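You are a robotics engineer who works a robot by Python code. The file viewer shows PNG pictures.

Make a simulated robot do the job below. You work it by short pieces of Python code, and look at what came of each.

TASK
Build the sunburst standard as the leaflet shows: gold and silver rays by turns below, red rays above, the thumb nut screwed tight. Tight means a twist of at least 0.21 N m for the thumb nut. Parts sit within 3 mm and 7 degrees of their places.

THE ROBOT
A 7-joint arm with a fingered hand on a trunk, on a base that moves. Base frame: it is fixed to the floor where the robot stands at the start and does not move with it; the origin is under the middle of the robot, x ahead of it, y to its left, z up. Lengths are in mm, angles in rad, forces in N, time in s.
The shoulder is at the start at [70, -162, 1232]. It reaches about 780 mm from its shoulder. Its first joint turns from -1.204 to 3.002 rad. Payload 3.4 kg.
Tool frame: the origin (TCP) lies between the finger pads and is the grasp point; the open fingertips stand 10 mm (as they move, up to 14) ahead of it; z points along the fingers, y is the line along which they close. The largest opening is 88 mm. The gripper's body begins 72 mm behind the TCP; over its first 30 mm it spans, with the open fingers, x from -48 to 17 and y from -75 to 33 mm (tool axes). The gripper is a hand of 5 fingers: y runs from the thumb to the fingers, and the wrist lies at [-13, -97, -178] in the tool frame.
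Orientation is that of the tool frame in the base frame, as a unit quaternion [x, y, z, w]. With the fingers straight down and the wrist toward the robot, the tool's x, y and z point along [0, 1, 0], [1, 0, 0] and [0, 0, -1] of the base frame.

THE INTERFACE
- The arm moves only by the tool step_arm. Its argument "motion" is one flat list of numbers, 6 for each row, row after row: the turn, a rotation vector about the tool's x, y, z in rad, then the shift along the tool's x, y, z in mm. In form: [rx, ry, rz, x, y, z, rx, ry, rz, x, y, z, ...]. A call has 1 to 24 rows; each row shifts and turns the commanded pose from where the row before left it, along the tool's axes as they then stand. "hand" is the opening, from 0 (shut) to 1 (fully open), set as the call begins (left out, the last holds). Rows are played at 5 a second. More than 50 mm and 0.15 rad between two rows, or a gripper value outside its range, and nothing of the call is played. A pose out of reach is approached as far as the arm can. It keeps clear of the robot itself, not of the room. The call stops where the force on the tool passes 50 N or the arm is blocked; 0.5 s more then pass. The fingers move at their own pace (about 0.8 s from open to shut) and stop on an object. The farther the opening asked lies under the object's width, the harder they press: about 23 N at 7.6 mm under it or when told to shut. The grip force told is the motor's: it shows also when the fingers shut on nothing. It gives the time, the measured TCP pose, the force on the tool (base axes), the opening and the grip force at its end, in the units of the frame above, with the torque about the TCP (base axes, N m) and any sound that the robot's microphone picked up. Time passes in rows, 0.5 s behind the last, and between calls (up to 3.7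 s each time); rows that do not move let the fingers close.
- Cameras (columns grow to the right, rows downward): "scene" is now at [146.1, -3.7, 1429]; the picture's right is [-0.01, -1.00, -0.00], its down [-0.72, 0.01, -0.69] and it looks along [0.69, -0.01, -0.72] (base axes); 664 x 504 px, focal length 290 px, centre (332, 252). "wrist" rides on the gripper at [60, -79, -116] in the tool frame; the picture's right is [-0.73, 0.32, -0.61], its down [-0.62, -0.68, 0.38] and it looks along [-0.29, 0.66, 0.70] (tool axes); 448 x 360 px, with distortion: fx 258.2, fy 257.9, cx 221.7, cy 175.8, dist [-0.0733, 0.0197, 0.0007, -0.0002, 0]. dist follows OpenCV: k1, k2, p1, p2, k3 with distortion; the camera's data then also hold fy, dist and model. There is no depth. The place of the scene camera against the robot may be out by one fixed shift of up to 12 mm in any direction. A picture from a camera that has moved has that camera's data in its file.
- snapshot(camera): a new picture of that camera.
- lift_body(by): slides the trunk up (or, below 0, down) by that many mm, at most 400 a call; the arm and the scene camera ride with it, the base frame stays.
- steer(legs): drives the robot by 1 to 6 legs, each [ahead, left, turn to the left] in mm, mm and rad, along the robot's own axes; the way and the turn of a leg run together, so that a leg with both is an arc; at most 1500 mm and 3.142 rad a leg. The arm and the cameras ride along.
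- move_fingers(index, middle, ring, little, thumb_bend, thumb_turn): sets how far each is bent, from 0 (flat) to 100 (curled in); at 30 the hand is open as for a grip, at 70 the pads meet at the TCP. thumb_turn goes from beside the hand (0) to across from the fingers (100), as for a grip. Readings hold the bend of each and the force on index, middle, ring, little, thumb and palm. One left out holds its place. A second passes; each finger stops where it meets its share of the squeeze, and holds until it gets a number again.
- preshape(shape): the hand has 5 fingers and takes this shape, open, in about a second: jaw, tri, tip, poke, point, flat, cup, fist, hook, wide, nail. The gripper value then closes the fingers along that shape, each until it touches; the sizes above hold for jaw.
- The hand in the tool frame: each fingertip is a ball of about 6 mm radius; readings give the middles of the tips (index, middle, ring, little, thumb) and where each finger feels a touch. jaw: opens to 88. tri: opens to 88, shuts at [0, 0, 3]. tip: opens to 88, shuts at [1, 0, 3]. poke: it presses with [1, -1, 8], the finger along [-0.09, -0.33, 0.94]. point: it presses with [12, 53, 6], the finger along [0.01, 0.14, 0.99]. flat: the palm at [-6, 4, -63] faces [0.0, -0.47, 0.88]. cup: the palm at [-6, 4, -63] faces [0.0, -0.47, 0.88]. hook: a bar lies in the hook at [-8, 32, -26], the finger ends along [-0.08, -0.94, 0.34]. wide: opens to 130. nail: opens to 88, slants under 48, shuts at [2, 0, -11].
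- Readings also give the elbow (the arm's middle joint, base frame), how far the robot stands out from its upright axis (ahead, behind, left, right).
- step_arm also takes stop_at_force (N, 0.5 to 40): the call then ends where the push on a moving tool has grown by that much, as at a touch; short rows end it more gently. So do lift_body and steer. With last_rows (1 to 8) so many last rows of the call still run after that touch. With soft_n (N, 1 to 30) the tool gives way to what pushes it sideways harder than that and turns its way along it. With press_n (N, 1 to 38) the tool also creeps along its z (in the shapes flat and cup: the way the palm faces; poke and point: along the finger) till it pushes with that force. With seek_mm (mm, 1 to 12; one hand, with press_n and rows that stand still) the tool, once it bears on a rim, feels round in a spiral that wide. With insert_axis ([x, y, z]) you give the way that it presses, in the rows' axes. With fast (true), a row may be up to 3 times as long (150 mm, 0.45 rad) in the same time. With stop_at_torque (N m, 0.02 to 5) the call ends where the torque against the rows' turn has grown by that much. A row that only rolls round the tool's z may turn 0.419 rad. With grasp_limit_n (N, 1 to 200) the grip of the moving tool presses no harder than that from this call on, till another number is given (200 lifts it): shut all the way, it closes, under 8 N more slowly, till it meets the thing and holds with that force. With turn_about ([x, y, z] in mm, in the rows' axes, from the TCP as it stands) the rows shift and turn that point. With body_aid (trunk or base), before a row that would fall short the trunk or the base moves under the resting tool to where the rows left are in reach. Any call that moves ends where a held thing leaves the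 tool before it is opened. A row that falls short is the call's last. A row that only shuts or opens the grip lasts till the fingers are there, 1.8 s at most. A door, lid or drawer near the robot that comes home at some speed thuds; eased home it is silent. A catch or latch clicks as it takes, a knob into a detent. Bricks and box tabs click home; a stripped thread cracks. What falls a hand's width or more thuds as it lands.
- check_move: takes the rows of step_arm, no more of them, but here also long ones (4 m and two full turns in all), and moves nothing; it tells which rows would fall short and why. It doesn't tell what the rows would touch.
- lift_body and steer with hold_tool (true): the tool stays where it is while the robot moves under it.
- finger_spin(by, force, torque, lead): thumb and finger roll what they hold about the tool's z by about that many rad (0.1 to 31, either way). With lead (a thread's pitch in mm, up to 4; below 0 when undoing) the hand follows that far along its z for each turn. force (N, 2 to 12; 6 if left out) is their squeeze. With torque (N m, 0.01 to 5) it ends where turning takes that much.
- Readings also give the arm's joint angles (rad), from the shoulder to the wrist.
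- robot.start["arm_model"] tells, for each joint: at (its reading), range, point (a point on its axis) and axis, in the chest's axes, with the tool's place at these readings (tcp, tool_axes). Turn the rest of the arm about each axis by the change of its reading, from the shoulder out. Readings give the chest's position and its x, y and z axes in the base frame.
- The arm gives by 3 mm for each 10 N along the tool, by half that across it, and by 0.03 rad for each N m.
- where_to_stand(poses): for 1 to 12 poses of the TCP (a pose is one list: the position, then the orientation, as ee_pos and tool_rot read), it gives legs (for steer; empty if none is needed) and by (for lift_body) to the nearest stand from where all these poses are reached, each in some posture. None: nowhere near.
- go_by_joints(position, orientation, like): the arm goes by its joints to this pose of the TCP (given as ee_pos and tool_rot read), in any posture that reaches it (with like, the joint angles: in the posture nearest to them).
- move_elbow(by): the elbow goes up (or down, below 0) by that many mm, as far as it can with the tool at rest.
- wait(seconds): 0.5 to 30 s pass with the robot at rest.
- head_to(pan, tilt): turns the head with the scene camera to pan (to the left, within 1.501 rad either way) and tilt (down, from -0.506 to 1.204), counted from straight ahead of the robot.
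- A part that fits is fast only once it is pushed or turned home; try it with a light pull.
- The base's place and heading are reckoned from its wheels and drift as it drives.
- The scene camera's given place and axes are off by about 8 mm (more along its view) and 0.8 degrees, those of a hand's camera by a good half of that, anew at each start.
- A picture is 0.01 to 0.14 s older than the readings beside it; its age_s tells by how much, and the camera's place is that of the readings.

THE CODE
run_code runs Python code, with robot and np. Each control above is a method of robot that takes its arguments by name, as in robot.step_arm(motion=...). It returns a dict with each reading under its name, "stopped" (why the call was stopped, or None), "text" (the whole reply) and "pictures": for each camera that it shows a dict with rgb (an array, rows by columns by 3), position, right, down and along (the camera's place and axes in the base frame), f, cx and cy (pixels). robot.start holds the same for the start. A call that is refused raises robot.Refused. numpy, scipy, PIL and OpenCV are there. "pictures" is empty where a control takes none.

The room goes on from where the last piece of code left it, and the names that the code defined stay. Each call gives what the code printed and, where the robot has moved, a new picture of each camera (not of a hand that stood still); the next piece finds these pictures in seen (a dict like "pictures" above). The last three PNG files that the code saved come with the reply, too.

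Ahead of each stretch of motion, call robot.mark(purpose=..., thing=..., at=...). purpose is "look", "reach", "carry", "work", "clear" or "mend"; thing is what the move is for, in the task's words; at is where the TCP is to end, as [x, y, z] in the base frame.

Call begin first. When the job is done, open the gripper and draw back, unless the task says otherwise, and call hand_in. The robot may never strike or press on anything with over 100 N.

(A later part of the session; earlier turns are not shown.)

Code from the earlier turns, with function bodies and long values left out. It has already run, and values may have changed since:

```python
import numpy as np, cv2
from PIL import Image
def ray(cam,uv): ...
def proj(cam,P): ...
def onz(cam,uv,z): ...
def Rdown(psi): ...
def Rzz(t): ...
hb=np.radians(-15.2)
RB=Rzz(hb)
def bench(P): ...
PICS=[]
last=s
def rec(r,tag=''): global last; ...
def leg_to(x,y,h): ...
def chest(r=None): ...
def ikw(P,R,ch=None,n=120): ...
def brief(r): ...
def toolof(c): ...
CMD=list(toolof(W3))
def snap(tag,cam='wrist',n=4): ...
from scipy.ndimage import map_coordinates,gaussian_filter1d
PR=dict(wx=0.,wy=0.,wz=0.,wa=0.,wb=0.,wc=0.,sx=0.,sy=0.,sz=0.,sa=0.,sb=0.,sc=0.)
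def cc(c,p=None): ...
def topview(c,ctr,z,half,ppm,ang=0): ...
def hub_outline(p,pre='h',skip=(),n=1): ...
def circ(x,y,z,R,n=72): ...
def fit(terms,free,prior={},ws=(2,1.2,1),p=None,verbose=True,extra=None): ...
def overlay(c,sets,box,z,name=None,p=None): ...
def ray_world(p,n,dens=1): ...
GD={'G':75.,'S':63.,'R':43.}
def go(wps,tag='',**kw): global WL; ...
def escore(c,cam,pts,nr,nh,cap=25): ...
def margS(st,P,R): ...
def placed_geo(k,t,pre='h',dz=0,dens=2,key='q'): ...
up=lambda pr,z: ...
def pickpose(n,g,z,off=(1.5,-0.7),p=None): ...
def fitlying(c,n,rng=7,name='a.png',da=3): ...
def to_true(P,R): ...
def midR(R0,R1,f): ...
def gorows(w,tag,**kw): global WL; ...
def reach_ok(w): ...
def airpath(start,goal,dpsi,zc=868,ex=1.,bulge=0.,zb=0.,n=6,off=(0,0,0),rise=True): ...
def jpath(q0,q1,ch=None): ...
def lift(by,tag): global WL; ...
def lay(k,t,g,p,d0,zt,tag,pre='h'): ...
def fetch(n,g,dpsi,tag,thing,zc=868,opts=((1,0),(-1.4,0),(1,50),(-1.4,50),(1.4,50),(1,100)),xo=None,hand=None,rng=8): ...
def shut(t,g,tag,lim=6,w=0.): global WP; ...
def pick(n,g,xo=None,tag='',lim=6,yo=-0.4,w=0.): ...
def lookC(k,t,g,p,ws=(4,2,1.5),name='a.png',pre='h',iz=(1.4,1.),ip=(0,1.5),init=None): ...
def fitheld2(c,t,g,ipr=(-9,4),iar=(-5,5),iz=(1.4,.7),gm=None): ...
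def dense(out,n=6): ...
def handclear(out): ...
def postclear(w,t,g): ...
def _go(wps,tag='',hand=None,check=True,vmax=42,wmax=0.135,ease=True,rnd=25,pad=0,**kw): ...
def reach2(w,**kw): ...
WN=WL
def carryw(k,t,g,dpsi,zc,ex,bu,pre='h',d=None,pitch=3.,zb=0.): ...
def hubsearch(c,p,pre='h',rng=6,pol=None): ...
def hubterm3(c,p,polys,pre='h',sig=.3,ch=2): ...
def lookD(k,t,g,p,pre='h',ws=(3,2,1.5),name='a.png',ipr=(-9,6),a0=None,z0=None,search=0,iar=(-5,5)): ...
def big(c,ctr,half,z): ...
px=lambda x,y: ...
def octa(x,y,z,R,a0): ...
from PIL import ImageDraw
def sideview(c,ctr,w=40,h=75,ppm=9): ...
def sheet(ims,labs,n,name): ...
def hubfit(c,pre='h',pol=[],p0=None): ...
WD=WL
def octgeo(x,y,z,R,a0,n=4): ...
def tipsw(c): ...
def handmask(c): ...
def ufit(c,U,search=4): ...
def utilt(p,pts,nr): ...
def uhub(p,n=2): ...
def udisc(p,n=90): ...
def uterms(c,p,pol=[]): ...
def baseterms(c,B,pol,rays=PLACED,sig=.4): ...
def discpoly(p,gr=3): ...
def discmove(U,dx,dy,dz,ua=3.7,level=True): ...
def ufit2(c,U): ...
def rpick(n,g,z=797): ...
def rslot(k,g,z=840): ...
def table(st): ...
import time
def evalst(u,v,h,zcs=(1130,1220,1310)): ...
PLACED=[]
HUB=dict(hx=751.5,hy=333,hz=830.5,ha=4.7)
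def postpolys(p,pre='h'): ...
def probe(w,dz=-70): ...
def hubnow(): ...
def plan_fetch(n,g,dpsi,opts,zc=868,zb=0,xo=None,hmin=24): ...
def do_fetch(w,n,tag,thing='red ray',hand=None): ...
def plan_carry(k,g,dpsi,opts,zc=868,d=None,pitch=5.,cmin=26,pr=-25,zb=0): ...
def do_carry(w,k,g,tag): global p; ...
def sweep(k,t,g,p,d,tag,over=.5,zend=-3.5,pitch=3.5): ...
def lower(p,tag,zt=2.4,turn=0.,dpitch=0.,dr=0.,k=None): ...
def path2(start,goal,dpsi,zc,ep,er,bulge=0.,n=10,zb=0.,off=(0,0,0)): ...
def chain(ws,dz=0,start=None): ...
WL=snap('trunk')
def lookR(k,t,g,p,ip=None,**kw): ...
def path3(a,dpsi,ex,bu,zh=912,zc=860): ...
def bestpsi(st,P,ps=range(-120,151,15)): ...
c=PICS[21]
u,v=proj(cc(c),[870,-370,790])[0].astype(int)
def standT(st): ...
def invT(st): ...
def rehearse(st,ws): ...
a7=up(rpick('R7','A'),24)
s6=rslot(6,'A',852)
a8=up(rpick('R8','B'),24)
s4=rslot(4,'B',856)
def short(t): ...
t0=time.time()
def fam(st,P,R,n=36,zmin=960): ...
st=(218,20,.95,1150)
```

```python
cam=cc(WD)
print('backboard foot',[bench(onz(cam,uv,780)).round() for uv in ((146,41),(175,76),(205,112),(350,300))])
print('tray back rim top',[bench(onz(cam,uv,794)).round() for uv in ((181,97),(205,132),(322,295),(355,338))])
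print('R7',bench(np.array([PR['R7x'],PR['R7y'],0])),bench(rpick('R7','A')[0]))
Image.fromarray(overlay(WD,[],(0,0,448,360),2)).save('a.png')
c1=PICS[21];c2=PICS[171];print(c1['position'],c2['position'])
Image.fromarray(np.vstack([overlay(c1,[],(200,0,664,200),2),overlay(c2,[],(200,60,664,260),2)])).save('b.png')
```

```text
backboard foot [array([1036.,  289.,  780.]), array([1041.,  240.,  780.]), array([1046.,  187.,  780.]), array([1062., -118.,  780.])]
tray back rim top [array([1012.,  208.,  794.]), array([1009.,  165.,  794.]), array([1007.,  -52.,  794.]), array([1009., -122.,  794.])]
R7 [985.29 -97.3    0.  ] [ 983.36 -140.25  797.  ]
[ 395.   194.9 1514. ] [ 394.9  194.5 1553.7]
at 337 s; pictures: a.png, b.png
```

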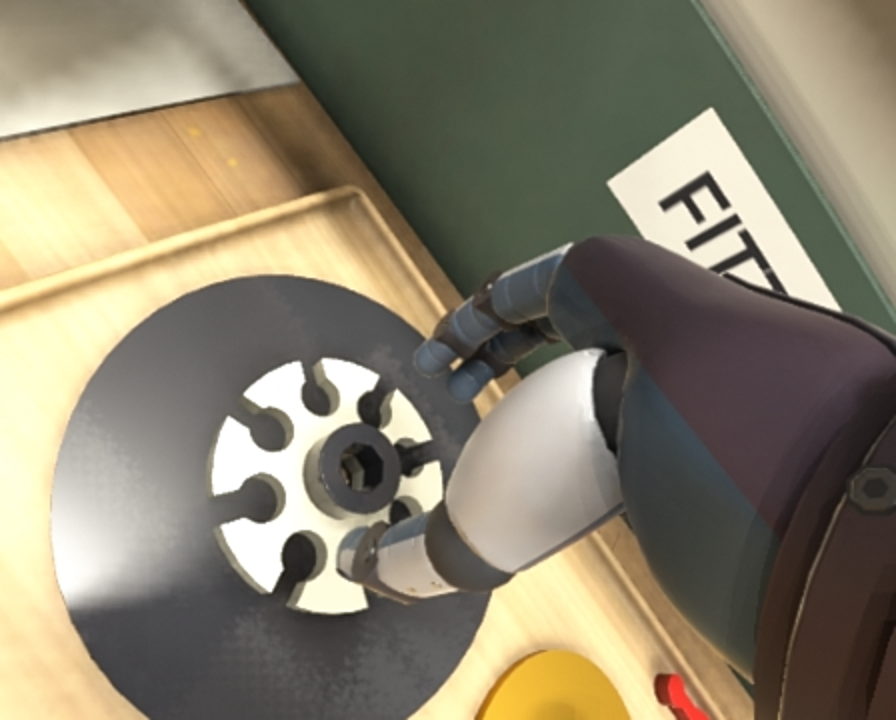

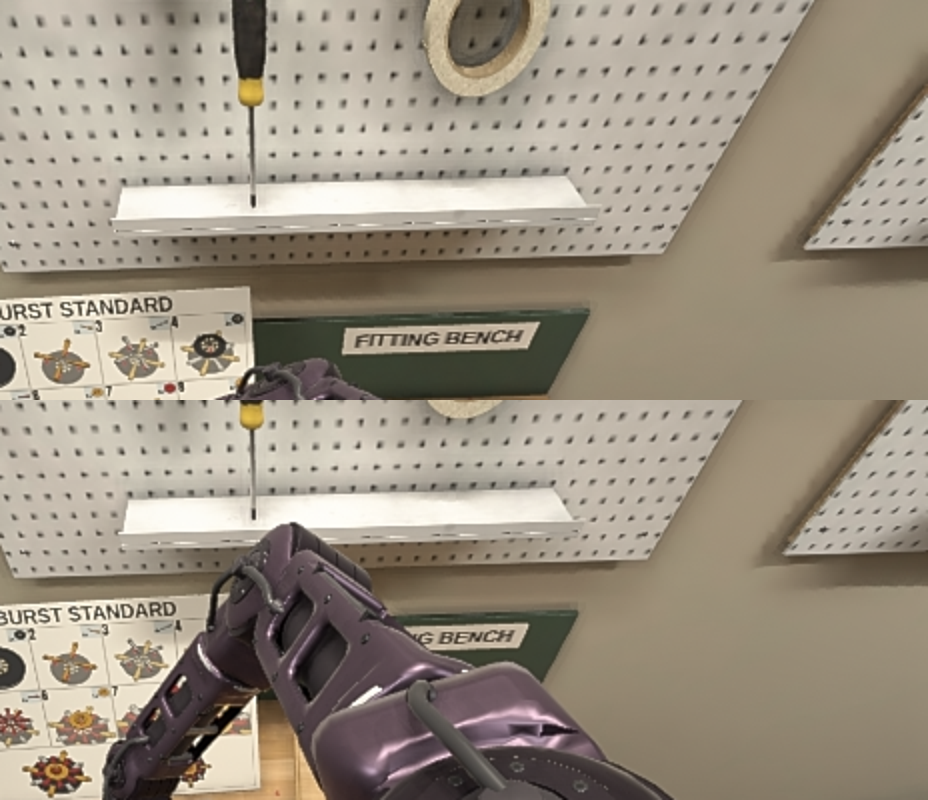

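```python
def onu(cam,uv,u):
    o,d=ray(cam,uv);o_=bench(o);d_=RB.T@d;return o_+d_*(u-o_[0])/d_[0]
print('shelf back',onu(cc(c1),(200+575/2,178/2),1070).round(),'front lip',[onu(cc(c1),(200+597/2,220/2),u).round() for u in (990,1010)],'backboard top',onu(cc(c1),(200+585/2,308/2),1050).round())
def reh2(st,segs):
    """segs: list of (trunk z, waypoints)"""
    ws=[]
    for zc,w in segs:
        T=standT(st[:3]+(zc,));ws+=[T(*x) for x in w]
    return chain(ws)
for st in ((218,20,.95,0),(218,-20,1.05,0)):
    s0=invT(st)
    for z1,z2 in ((1160,1260),(1160,1320),(1130,1260)):
        # swing towards R7 with the trunk high, sink with the trunk, pick, rise with the trunk, carry
        mid=(np.array([770,-190,900.]),Rdown(np.radians(40)))
        segs=[(1370,[((s0[0]+mid[0])/2,Rdown(np.radians(90))),mid]),(z1,[mid,((mid[0]+a7[0])/2,Rdown(np.radians(10))),up(a7,20),up(a7,-25)]),(z2,airpath(up(a7,z2-z1-25),s6,.1*np.pi,zc=868,n=7)+[up(s6,-20)])]
        print(st,z1,z2,reh2(st,segs)[:150])
```

```text
shelf back [1070. -129. 1139.] front lip [array([ 990., -133., 1128.]), array([1010., -146., 1117.])] backboard top [1050. -217.  958.]
(218, 20, 0.95, 0) 1160 1260 every row is in reach
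(218, 20, 0.95, 0) 1160 1320 every row is in reach
(218, 20, 0.95, 0) 1130 1260 every row is in reach
(218, -20, 1.05, 0) 1160 1260 every row is in reach
(218, -20, 1.05, 0) 1160 1320 every row is in reach
(218, -20, 1.05, 0) 1130 1260 every row is in reach
at 337 s; pictures: scene, wrist
```

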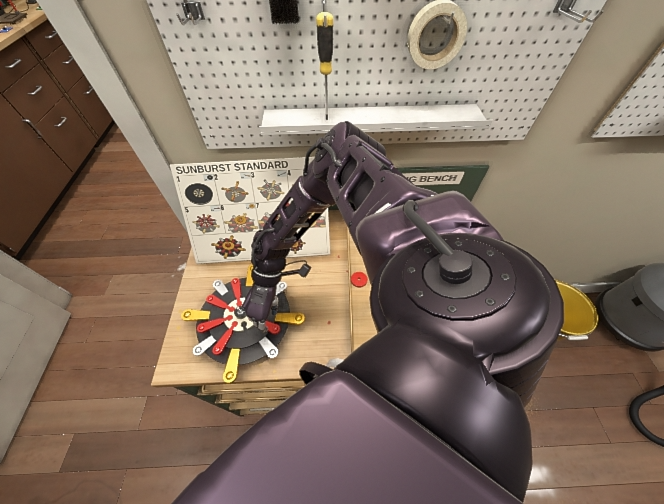

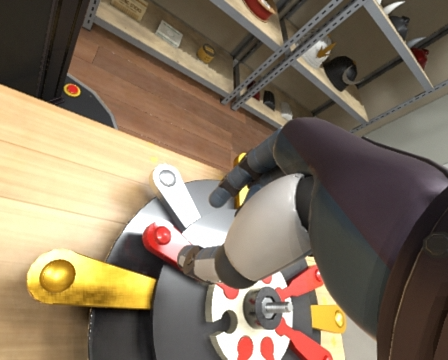

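```python
Pn=RB@np.array([215,10,0.]);fp=circ(Pn[0],Pn[1],0,261,80)[0]
overlay(PICS[0],[(fp,(255,0,0))],(0,150,664,504),2,'a.png')
c=[x for x in PICS if x['tag']=='r5 hover'][-1];cam=cc(c);f2=fp[(fp-cam['position'])@cam['along']>100]
overlay(c,[(f2,(255,0,0))],(200,180,448,360),4,'b.png');print([bench(onz(cam,uv,0)).round() for uv in ((292,303),(335,305),(340,332))])
```

```text
[array([-417., -549.,    0.]), array([-800., -689.,    0.]), array([-858., -555.,    0.])]
at 337 s; pictures: a.png, b.png
```

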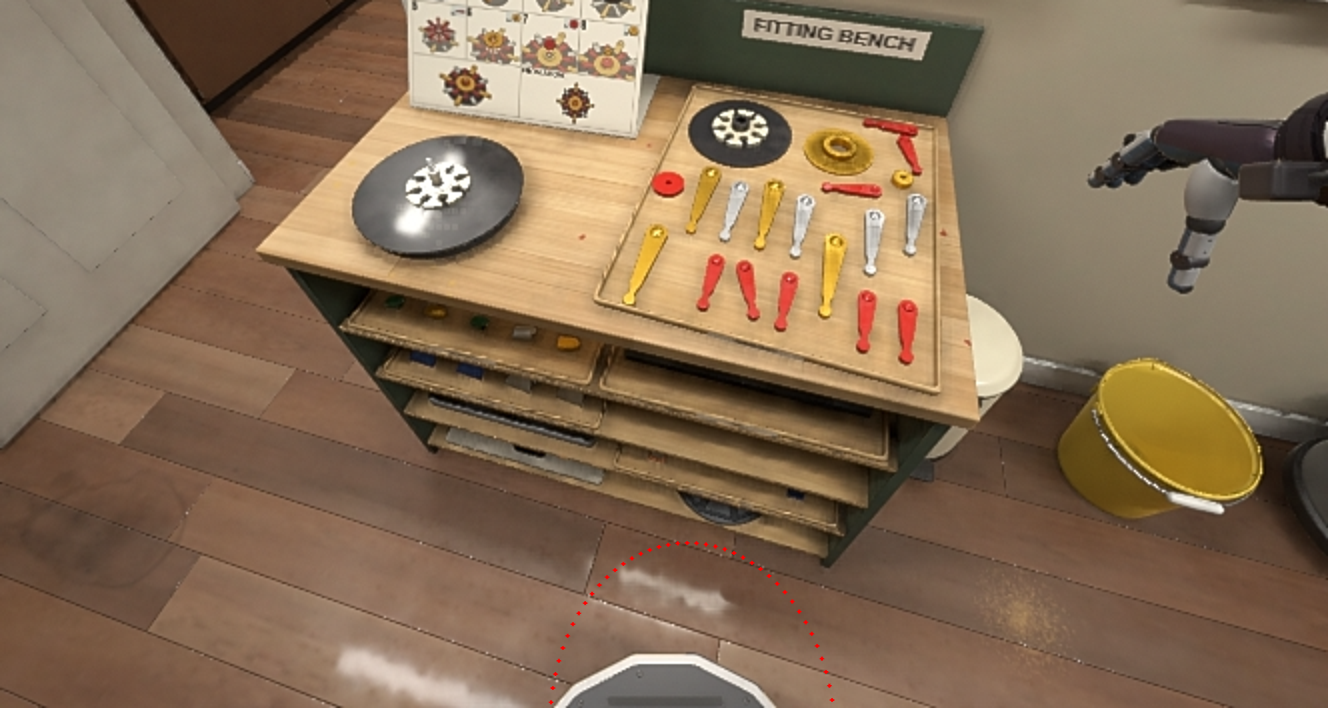

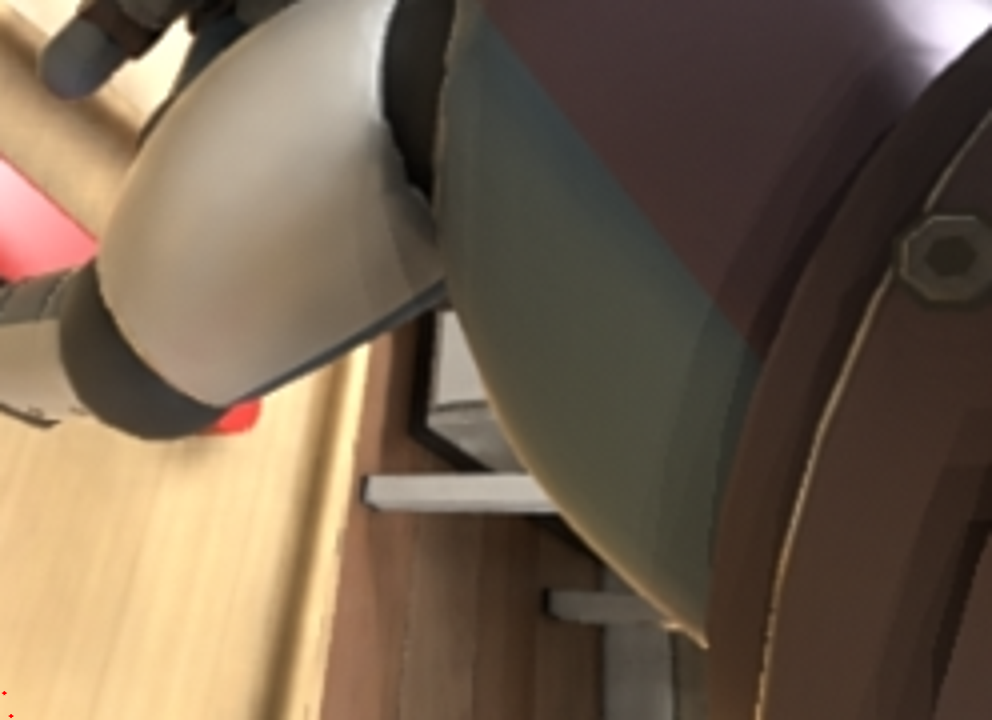

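```python
Pn=RB@np.array([214,10,0.]);leg=leg_to(Pn[0],Pn[1],.97+hb);print(leg)
robot.mark(purpose='reach',thing='red ray',at=[float(x) for x in rpick('R7','A')[0]])
r=rec(robot.steer(legs=[leg]),'drive3');brief(r);print(r['robot x, y, heading'],bench(np.r_[r['robot x, y, heading'][:2],0]))
WL=snap('drive3');SC=snap('drive3','scene',8);CMD[:]=toolof(WL);print(CMD[0])
p=dict(PR);p.update(HUB)
u,v=proj(cc(SC),[751,333,830])[0].astype(int)
overlay(SC,[(hub_outline(p,'h',n=1)[0],(0,255,0))]+[(placed_geo(k_,t_,'h',0,1,'_')(p)[0],(0,0,255)) for k_,t_ in PLACED],(max(0,u-70),v-65,u+70,v+65),7,'a.png')
```

```text
[-199.08408359810647, -150.0594746436226, 0.07370995369686195]
t 338.8 stop None pos [620.1, 51.1, 881.2] psi_b 160.2 F [-0.2, -1.1, -0.1] M [-0.02, 0.02, -0.01] w 29.5 ff 0.0 fingers [0.1, 0.1, 0.0, 0.1, 0.0, 0.0] 
  q [1.225, 0.785, -2.253, 1.384, -0.567, 0.606, 1.101] chest z 1370.5 
[214.7, -43.7, 0.708] [218.65  14.12   0.  ]
[623.59  51.   881.54]
at 339 s; pictures: scene, wrist, a.png
```

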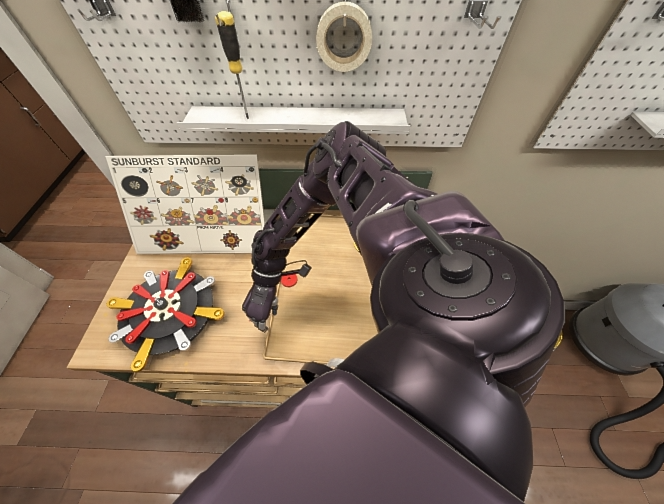

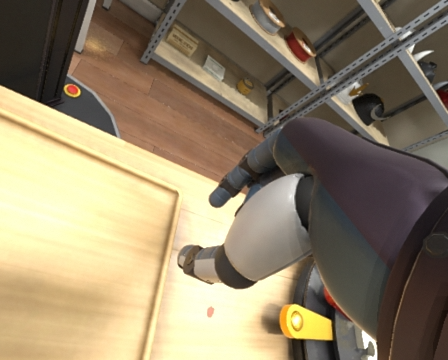

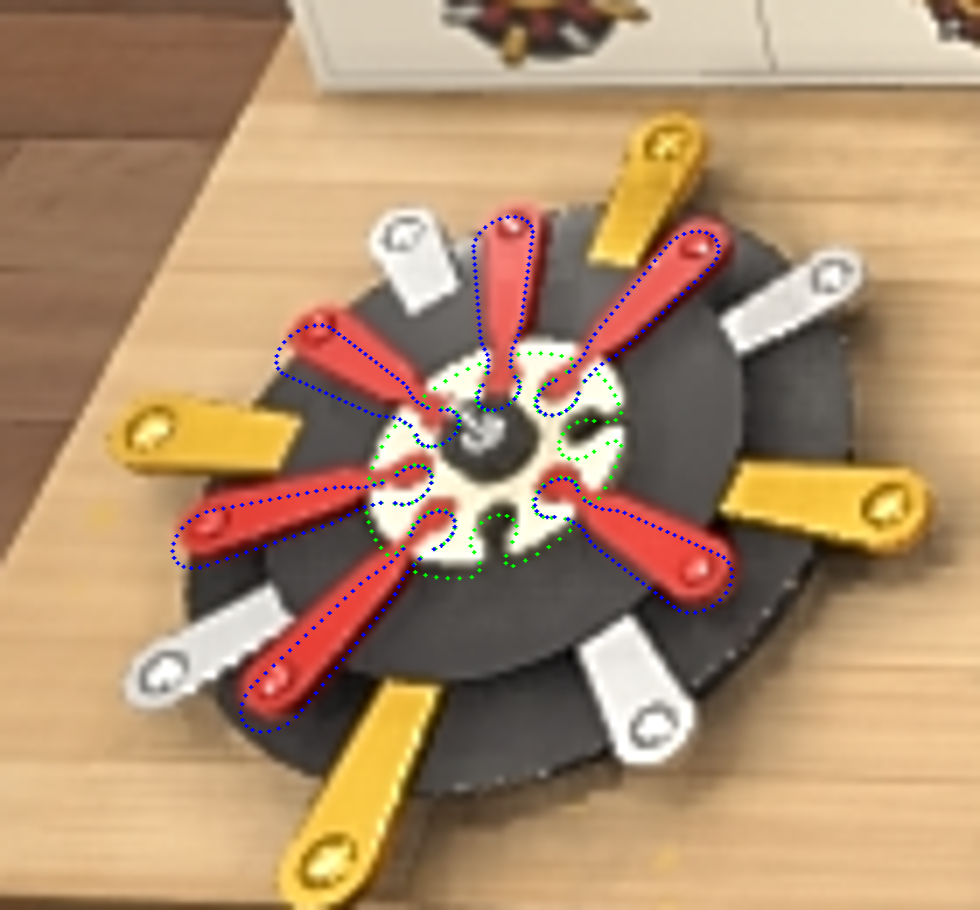

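```python
def scenehub(c,x0=751.5,y0=333):
    p=dict(PR);p.update(HUB);p.update(hx=x0,hy=y0);cam=cc(c);pts,nr=hub_outline(p,'h',n=2);best=(-1,0,0)
    for dx in np.arange(-12,12.1,1):
        for dy in np.arange(-12,12.1,1):
            s=escore(c,cam,pts+[dx,dy,0],nr,lambda e:np.ones(len(e),bool),cap=60)
            if s>best[0]:best=(s,dx,dy)
    p['hx']+=best[1];p['hy']+=best[2]
    fit([hubterm3(c,p,postpolys(p),'h',ch=1)],['hx','hy','ha'],p=p,ws=(1.5,1.2,1));return p
def redblob(c,P,z=795,rad=40):
    cam=cc(c);im=c['rgb'].astype(float);u,v=proj(cam,P)[0];U_,V_=np.meshgrid(np.arange(int(u)-16,int(u)+17),np.arange(int(v)-16,int(v)+17))
    s=im[V_,U_];wgt=np.clip((s[...,0]-2*s[...,1]+40)/90,0,1);return onz(cam,((U_*wgt).sum()/wgt.sum(),(V_*wgt).sum()/wgt.sum()),z),wgt.sum()
pa=scenehub(PICS[171]);pb=scenehub(SC);print(redblob(PICS[171],[776,-10,795]),redblob(SC,[776,-10,795]))
Image.fromarray(np.hstack([np.array(big(PICS[171],[776,-10,795],20,12)),np.array(big(SC,[776,-10,795],20,12))])).save('a.png')
```

```text
hx=753.50(0.13) hy=333.68(0.11) ha=3.88(0.20)
   hub r5 clear n152 0.23
hx=757.21(0.10) hy=332.28(0.10) ha=3.52(0.16)
   hub drive3 n215 0.24
(array([776.29,  -9.27, 795.  ]), np.float64(211.75555555555553)) (array([782.14,  -0.6 , 795.  ]), np.float64(241.54444444444442))
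at 339 s; pictures: a.png
```

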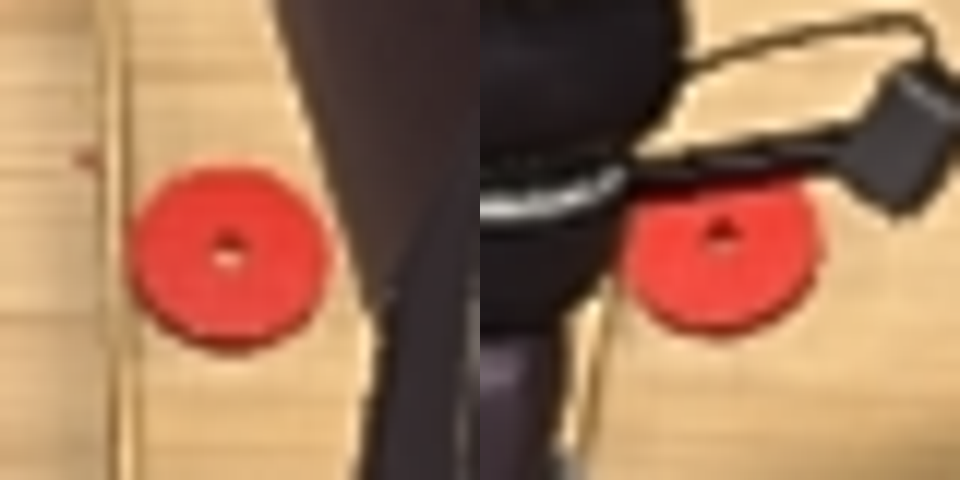

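```python
DR=np.array([3.8,-1.2])
for n in ('R7','R8'):PR[n+'x']+=DR[0];PR[n+'y']+=DR[1]
HUB.update(hx=751.5+DR[0],hy=333+DR[1],ha=3.7);PR.update(HUB);PR.update(ux=HUB['hx'],uy=HUB['hy'])
GD['R']=41;a7=pickpose('R7','A',824,(1,2))
mid=(np.array([772,-190,882.]),Rdown(np.radians(40)))
w=[((CMD[0]+mid[0])/2,Rdown(np.radians(92))),mid]
print(reach2(w));dz=1370.5-1160
print(chain(w+[up(mid,dz),up(((mid[0]+a7[0])/2+[0,0,10],Rdown(np.radians(10))),dz),up(a7,20+dz),up(a7,dz-28)]))
robot.mark(purpose='reach',thing='red ray',at=[float(x) for x in a7[0]-[0,0,27]])
r=go(w,'r7 mid',vmax=48,wmax=.149,hand=25/88);WM=WL;print(last['elbow'])
if r and not r['stopped']:
    r=rec(robot.lift_body(by=-210.,hold_tool=True),'trunk');brief(r);WL=snap('trunk');print(last['elbow'],toolof(WL)[0])
```

```text
(14, 'every row is in reach')
every row is in reach
t 342.2 stop None pos [769.8, -190.3, 882.2] psi_b 55.4 F [0.0, -0.5, 0.2] M [0.01, 0.01, -0.03] w 24.8 ff 0.1 fingers [0.1, 0.0, 0.1, 0.1, 0.0, 0.0] 
  q [-0.11, 1.316, -0.789, 1.396, 0.565, -0.016, 0.827] chest z 1370.0 
  true [ 769.76 -189.05  882.6 ] err [-2.24  0.95  0.6 ] rot mrad [-1.07 -2.33  4.8 ] tips [1.0, 18.4, 4.4] [-0.2, -19.5, 2.2]
[565.1, -342.5, 1270.3]
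t 343.7 stop None pos [768.5, -188.3, 882.5] psi_b 55.6 F [0.2, 0.8, -0.3] M [0.02, 0.04, -0.01] w 24.8 ff 0.2 fingers [0.0, 0.0, 0.1, 0.0, 0.1, 0.0] 
  q [-0.569, 1.466, -0.316, 1.597, 0.511, -0.075, 0.96] chest z 1313.9 
[567.1, -355.5, 1262.7] [ 770.42 -189.13  883.76]
at 344 s; pictures: scene, wrist
```

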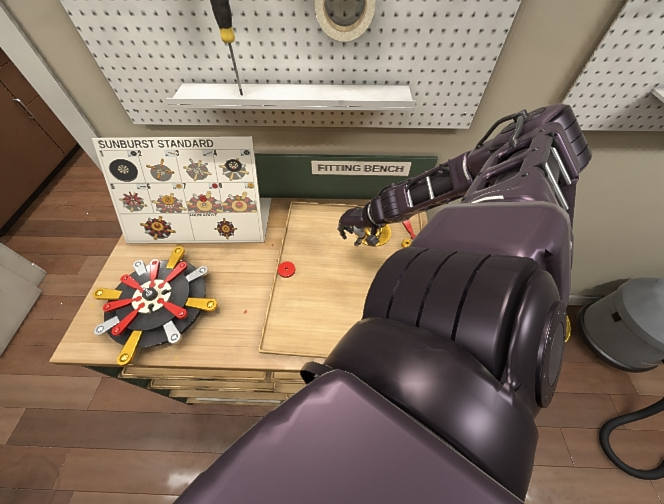

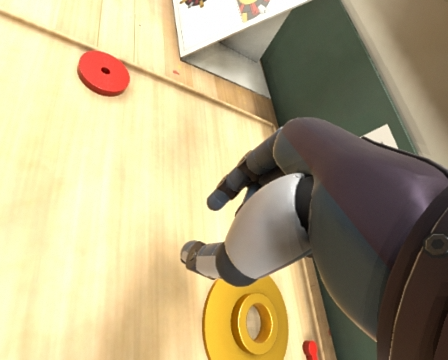

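```python
print(last['text'])
```

```text
time: 343.7
ee_pos: [768.5, -188.3, 882.5]
tool_rot: [0.42, 0.908, 0.001, 0.001]
contact_force: [0.2, 0.8, -0.3]
moment: [0.02, 0.04, -0.01]
width: 24.8
finger_force: 0.2
shape: tip
bend: [58.0, 93.0, 95.0, 96.0, 58.0, 100.0]
finger forces: [0.0, 0.0, 0.1, 0.0, 0.1, 0.0]
fingertips: [[1.0, 18.4, 4.4], [-7.5, -3.2, -39.8], [-21.0, -6.0, -46.2], [-31.2, -7.3, -50.7], [-0.2, -19.5, 2.2]]
joint angles: [-0.569, 1.466, -0.316, 1.597, 0.511, -0.075, 0.96]
elbow: [567.1, -355.5, 1262.7]
out of reach, approached as far as the arm can: row 1
trunk travel left (down, up): [-800.0, 140.0]
robot x, y, heading: [214.7, -43.8, 0.708]
stands out: [372.0, 261.0, 261.0, 545.0]
chest position: [212.6, -48.6, 1313.9]
chest axes: [[0.7617, 0.6479, 0.0002], [-0.6479, 0.7617, 0.0027], [0.0016, -0.0022, 1.0]]
head pan, tilt: [-0.948, 0.951]
at 344 s; pictures: none, as the robot has not moved
```

```python
CMD[:]=toolof(WL);dz=1314-1172
g1=(a7[0]-RB[:,0]*22+[0,0,dz+6],a7[1])
w=[((CMD[0]+g1[0])/2,Rdown(np.radians(10))),g1];print(bench(g1[0]),reach2(w),chain(w+[up(a7,dz),up(a7,dz-28)]))
r=go(w,'r7 high',vmax=48,wmax=.149);print(last['elbow'])
```

```text
[ 963.39 -139.33  972.  ] (9, 'every row is in reach') every row is in reach
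t 346.7 stop None pos [889.5, -386.9, 970.6] psi_b -2.6 F [-0.3, 0.1, 0.7] M [-0.02, 0.01, -0.01] w 24.8 ff 0.1 fingers [0.1, 0.0, 0.0, 0.1, 0.0, 0.0] 
  q [-0.766, 1.358, 0.387, 1.114, 1.141, -0.611, 0.74] chest z 1310.7 
  true [ 888.59 -385.15  970.24] err [-4.57  1.89 -1.76] rot mrad [-1.57  6.58 -0.58] tips [1.0, 18.4, 4.4] [-0.2, -19.5, 2.2]
[551.1, -366.9, 1253.3]
at 347 s; pictures: scene, wrist
```

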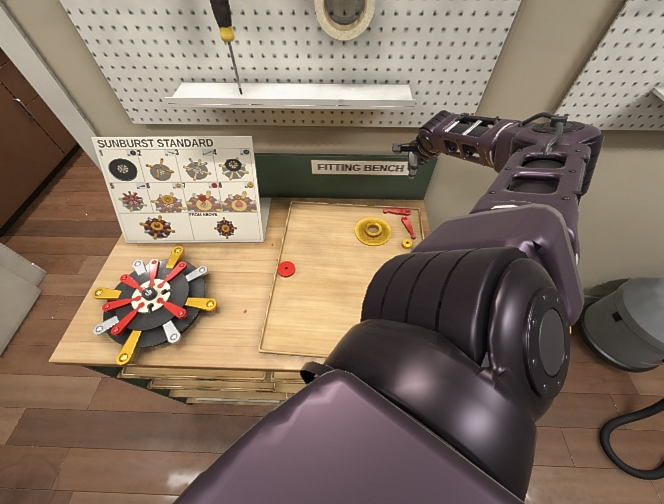

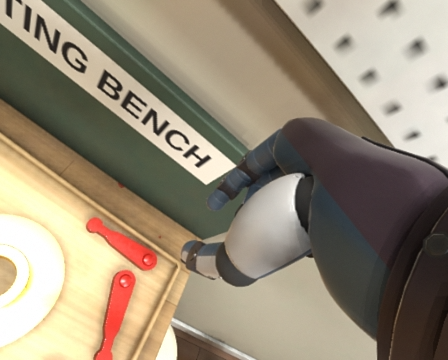

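```python
WH=WL
for n in ('R7','R8'):fitlying(WL,n,rng=9,da=4,name=None)
cam=cc(WL);overlay(WL,[(ray_world(PR,n,1)[0],(0,0,255)) for n in ('R7','R8')],(30,160,230,360),5,'a.png')
print(bench(np.r_[PR['R7x'],PR['R7y'],0]),bench(pickpose('R7','A',797,(0,0))[0]))
print('backboard foot',[bench(onz(cam,uv,780)).round() for uv in ((0,100),(100,170),(185,228))])
```

```text
R7x=922.21(0.11) R7y=-352.99(0.13) R7a=-107.35(0.16)
   R7 r7 high n72 0.10
moved by -6.9 0.4 0.4
R8x=801.67(0.13) R8y=-401.38(0.13) R8a=-0.20(0.16)
   R8 r7 high n61 0.14
moved by -4.2 -0.2 0.1
[982.5  -98.85   0.  ] [ 980.96 -139.82  797.  ]
backboard foot [array([1046.,   65.,  780.]), array([1047.,  -66.,  780.]), array([1048., -201.,  780.])]
at 347 s; pictures: a.png
```

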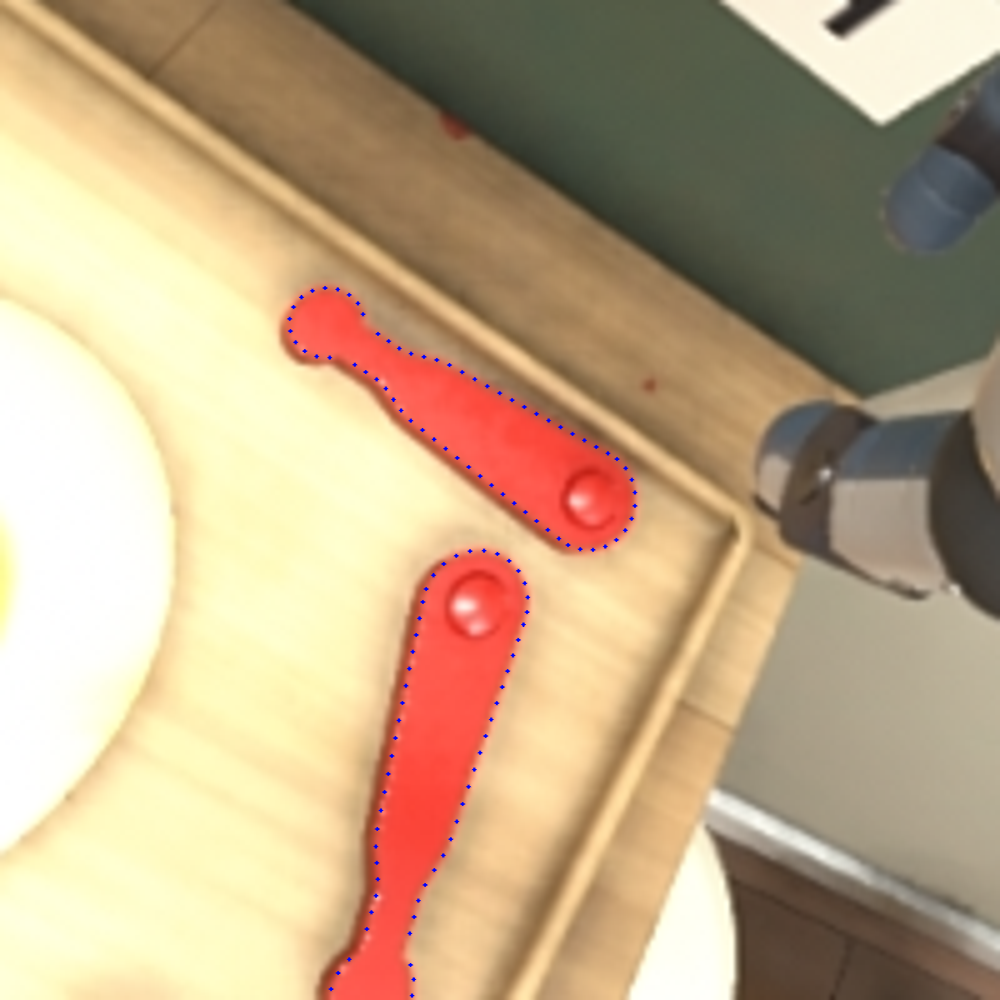

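```python
r=lift(-140,'r7 hover');fitlying(WL,'R7',rng=6,da=2,name=None)
Pp,Rp=pickpose('R7','A',796,(0,0));cam=cc(WL)
sets=[(ray_world(PR,'R7',2)[0],(0,0,255))]
for y,z,col in ((20,786,(255,0,0)),(25,786,(255,0,0)),(20,794,(0,255,0)),(25,794,(0,255,0))):
    L=np.array([Pp+Rp@np.array([x,y,0]) for x in np.arange(-40,70,5.)]);L[:,2]=z;sets.append((L,col))
overlay(WL,sets,(70,110,270,280),6,'a.png')
```

```text
t 348.9 stop None pos [888.5, -387.0, 830.8] psi_b -2.8 F [0.0, -0.1, -0.9] M [0.0, -0.02, 0.01] w 24.8 ff 0.0 fingers [0.0, 0.0, 0.0, 0.1, 0.0, 0.0] 
  q [-0.735, 1.358, 0.356, 1.105, 1.14, -0.607, 0.737] chest z 1175.4 
  true [ 889.38 -383.86  831.44] [ 893.15 -387.04  832.  ]
R7x=922.00(0.07) R7y=-352.36(0.10) R7a=-107.16(0.10)
   R7 r7 hover n102 0.30 | R7b r7 hover n42 0.19
moved by -0.2 0.6 0.2
at 349 s; pictures: scene, wrist, a.png
```

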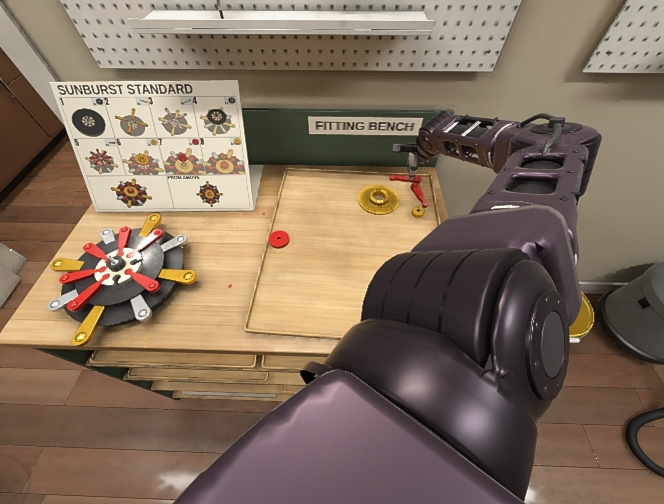

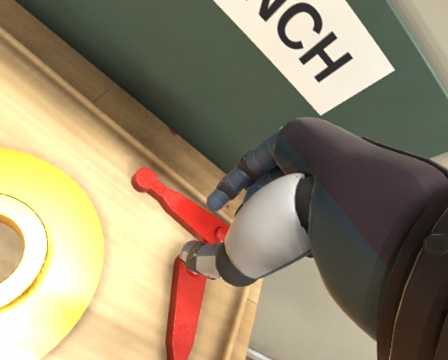

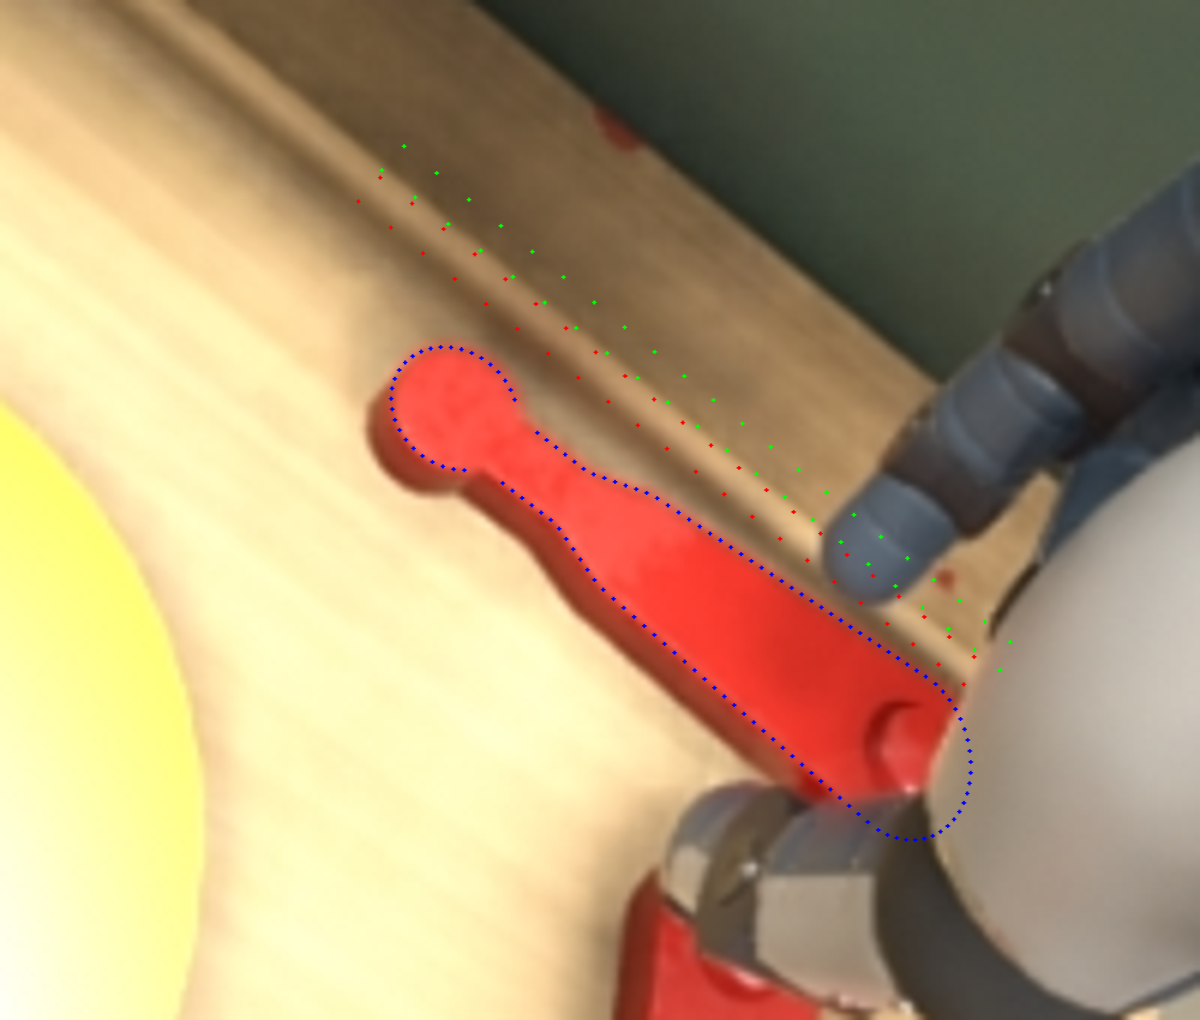

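```python
ys=np.arange(8,40,.25);img=Image.new('RGB',(1000,520),'white');dr=ImageDraw.Draw(img)
for c,col in ((WH,'blue'),(WL,'red')):
    cam=cc(c);prof=0
    for x in np.arange(45,90,1.):
        L=np.array([Pp+Rp@np.array([x,y-(x)*np.tan(np.radians(2.2)),0]) for y in ys]);L[:,2]=786;uv=proj(cam,L)
        prof=prof+map_coordinates(c['rgb'][...,1].astype(float),[uv[:,1],uv[:,0]],order=1)/45
    v=Rp.T@(L[60]-cam['position']);print(col,'slope',v[1]/v[2])
    dr.line([((y-8)*30+20,500-pv*2) for y,pv in zip(ys,prof)],fill=col,width=2)
for y in range(8,40,2):dr.line([((y-8)*30+20,490),((y-8)*30+20,500)],fill='black');dr.text(((y-8)*30+15,503),str(y),fill='black')
img.save('a.png')
```

```text
blue slope 0.3910955262385469
red slope 0.7189830961256963
at 349 s; pictures: a.png
```

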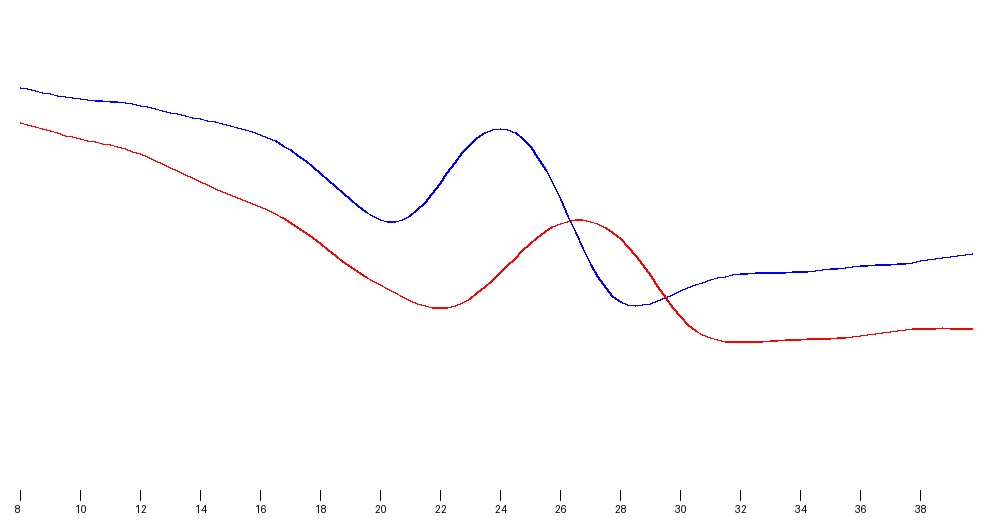

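```python
import inspect
from PIL import Image
Image.fromarray(WL['rgb']).resize((1344,1080),Image.BICUBIC).save('a.png')
s_=robot.snapshot(camera='scene')
Image.fromarray(s_['pictures']['scene']['rgb']).resize((1328,1008),Image.BICUBIC).save('b.png')
print(s_['text'][:1500])
```

```text
taken
at 349 s; pictures: a.png, b.png
```

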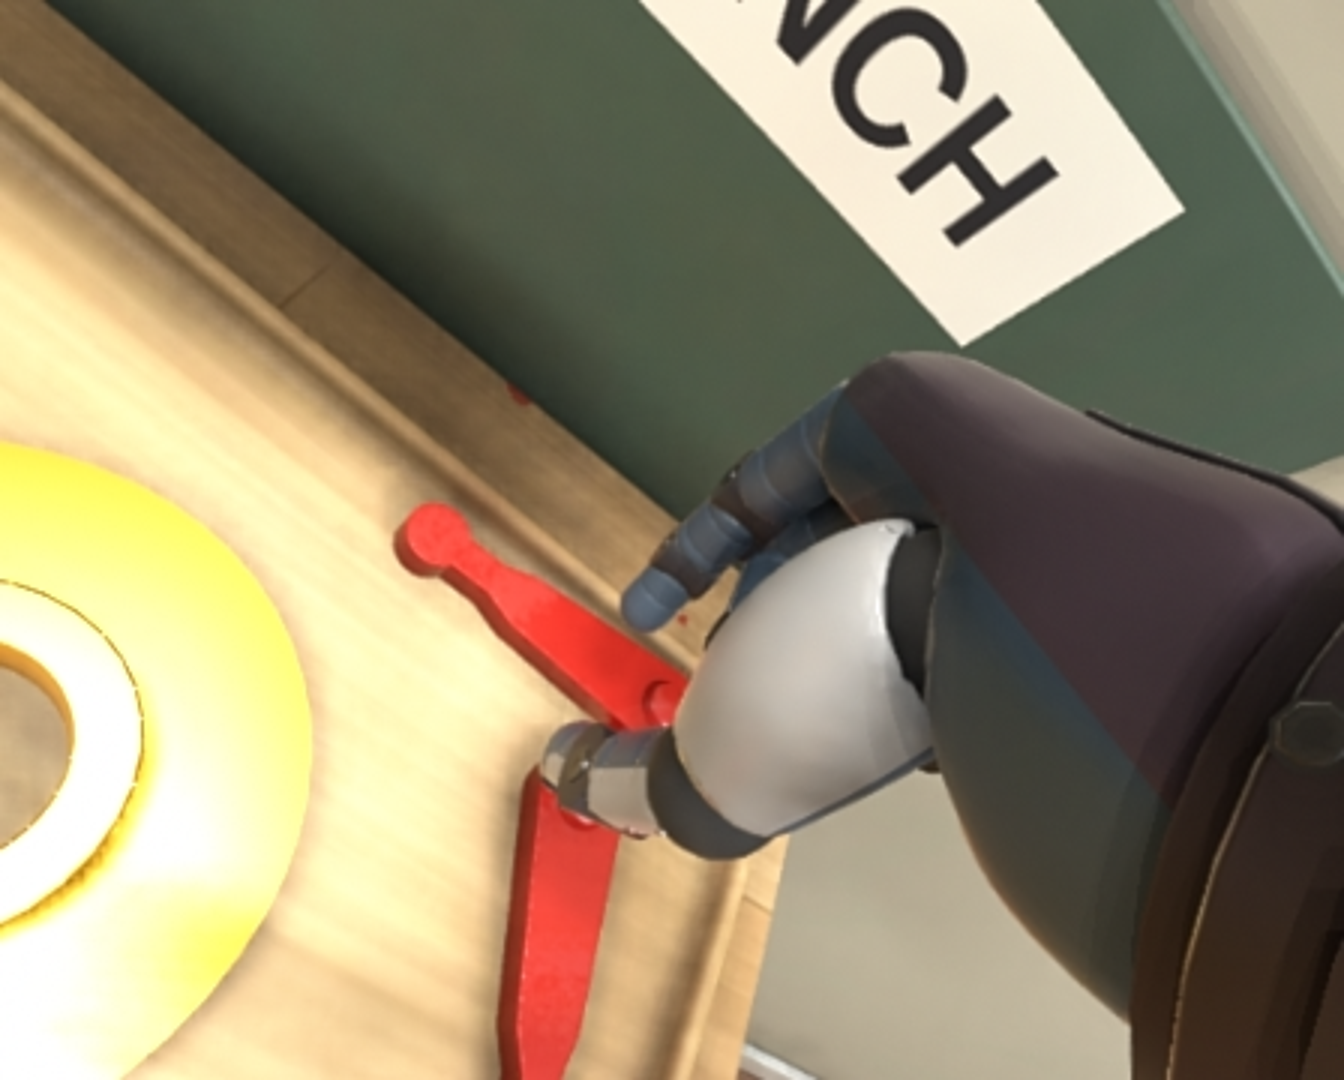

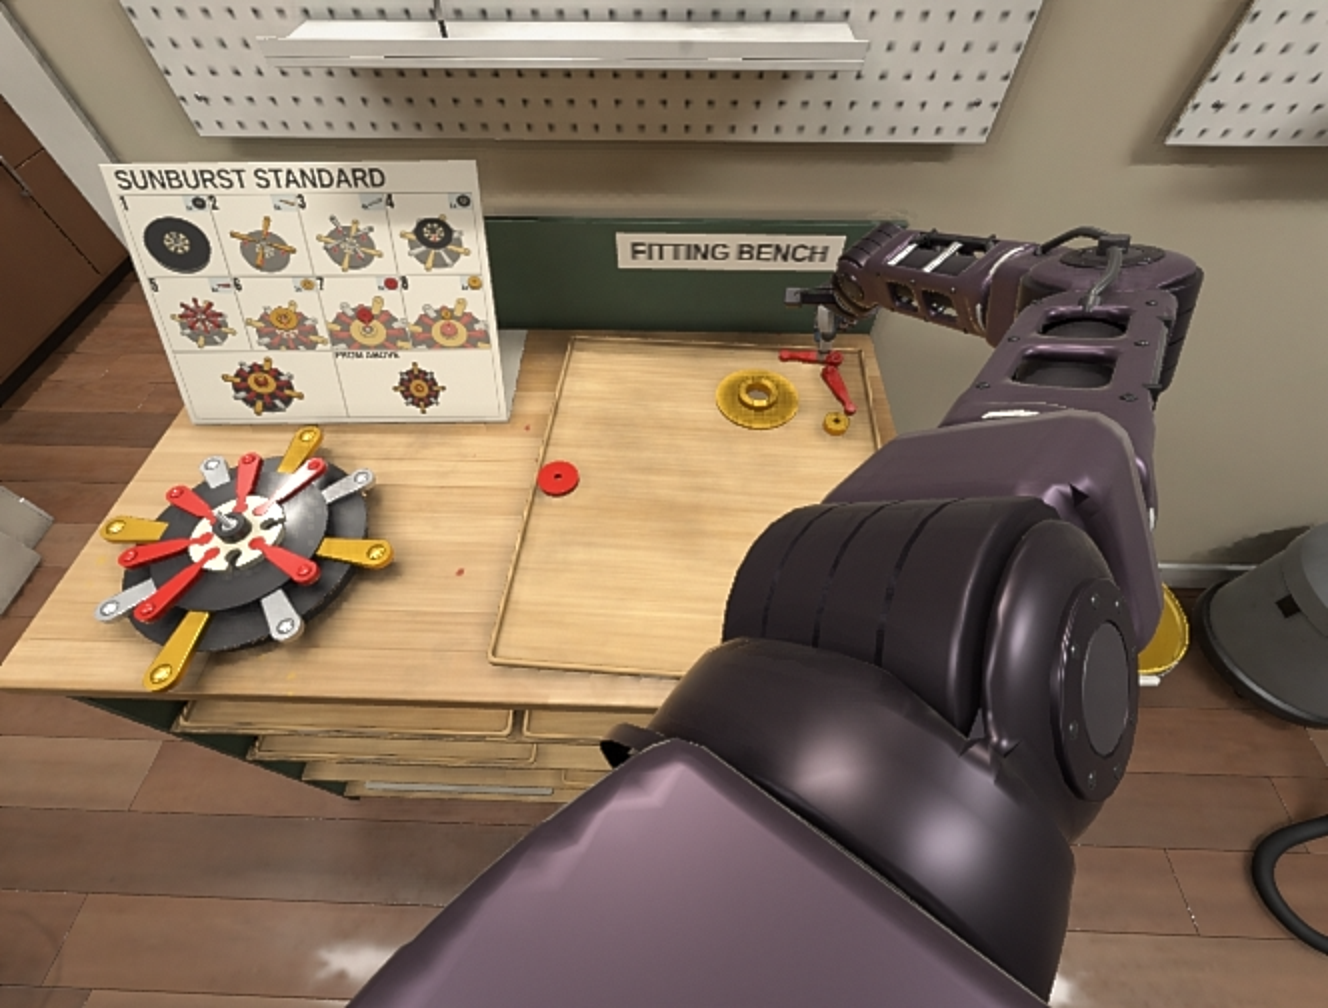

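```python
GD['R']=40
a=pickpose('R7','A',811,(1.,1.2))
c=to_true(*a)
robot.mark(purpose='reach',thing='red ray',at=[float(x) for x in a[0]-[0,0,15]])
r=gorows([(CMD[0]+(c[0]-CMD[0])*np.array([fx,fx,fz]),midR(CMD[1],c[1],fx)) for fx,fz in ((.55,.3),(.92,.72),(1,1))],'R7 hover',hand=20/88)
fitlying(WL,'R7',rng=4,da=2)
P,R=toolof(WL);th=np.radians(PR['R7a']);gp=np.array([PR['R7x']+40*np.cos(th),PR['R7y']+40*np.sin(th),794])
print('grip pt in tool',R.T@(gp-P),last['fingertips'])
im=topview(WL,gp,794,60,8,ang=th+np.pi/2)
(im if isinstance(im,Image.Image) else Image.fromarray(im)).save('b.png')
```

```text
t 350.2 stop None pos [909.2, -394.6, 809.2] psi_b -2.2 F [-0.1, 0.8, 0.6] M [0.01, 0.0, 0.0] w 20.5 ff 0.1 fingers [0.0, 0.0, 0.0, 0.0, 0.1, 0.1] 
  q [-0.223, 1.332, -0.117, 0.876, 1.269, -0.557, 0.525] chest z 1173.8 
  true [ 908.17 -393.35  809.1 ] tips [1.0, 15.2, 3.6] [0.8, -17.9, 2.5]
  err [-4.36  1.02 -2.46]
R7x=921.57(0.06) R7y=-353.46(0.08) R7a=-107.18(0.11)
   R7 R7 hover n80 0.21 | R7b R7 hover n32 0.36
moved by -0.4 -1.1 -0.0
grip pt in tool [ 2.09  1.   15.1 ] [[1.0, 15.2, 3.6], [-8.8, -3.3, -38.9], [-21.0, -6.0, -46.2], [-31.1, -6.8, -51.9], [0.8, -17.9, 2.5]]
at 350 s; pictures: scene, wrist, a.png, b.png
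```

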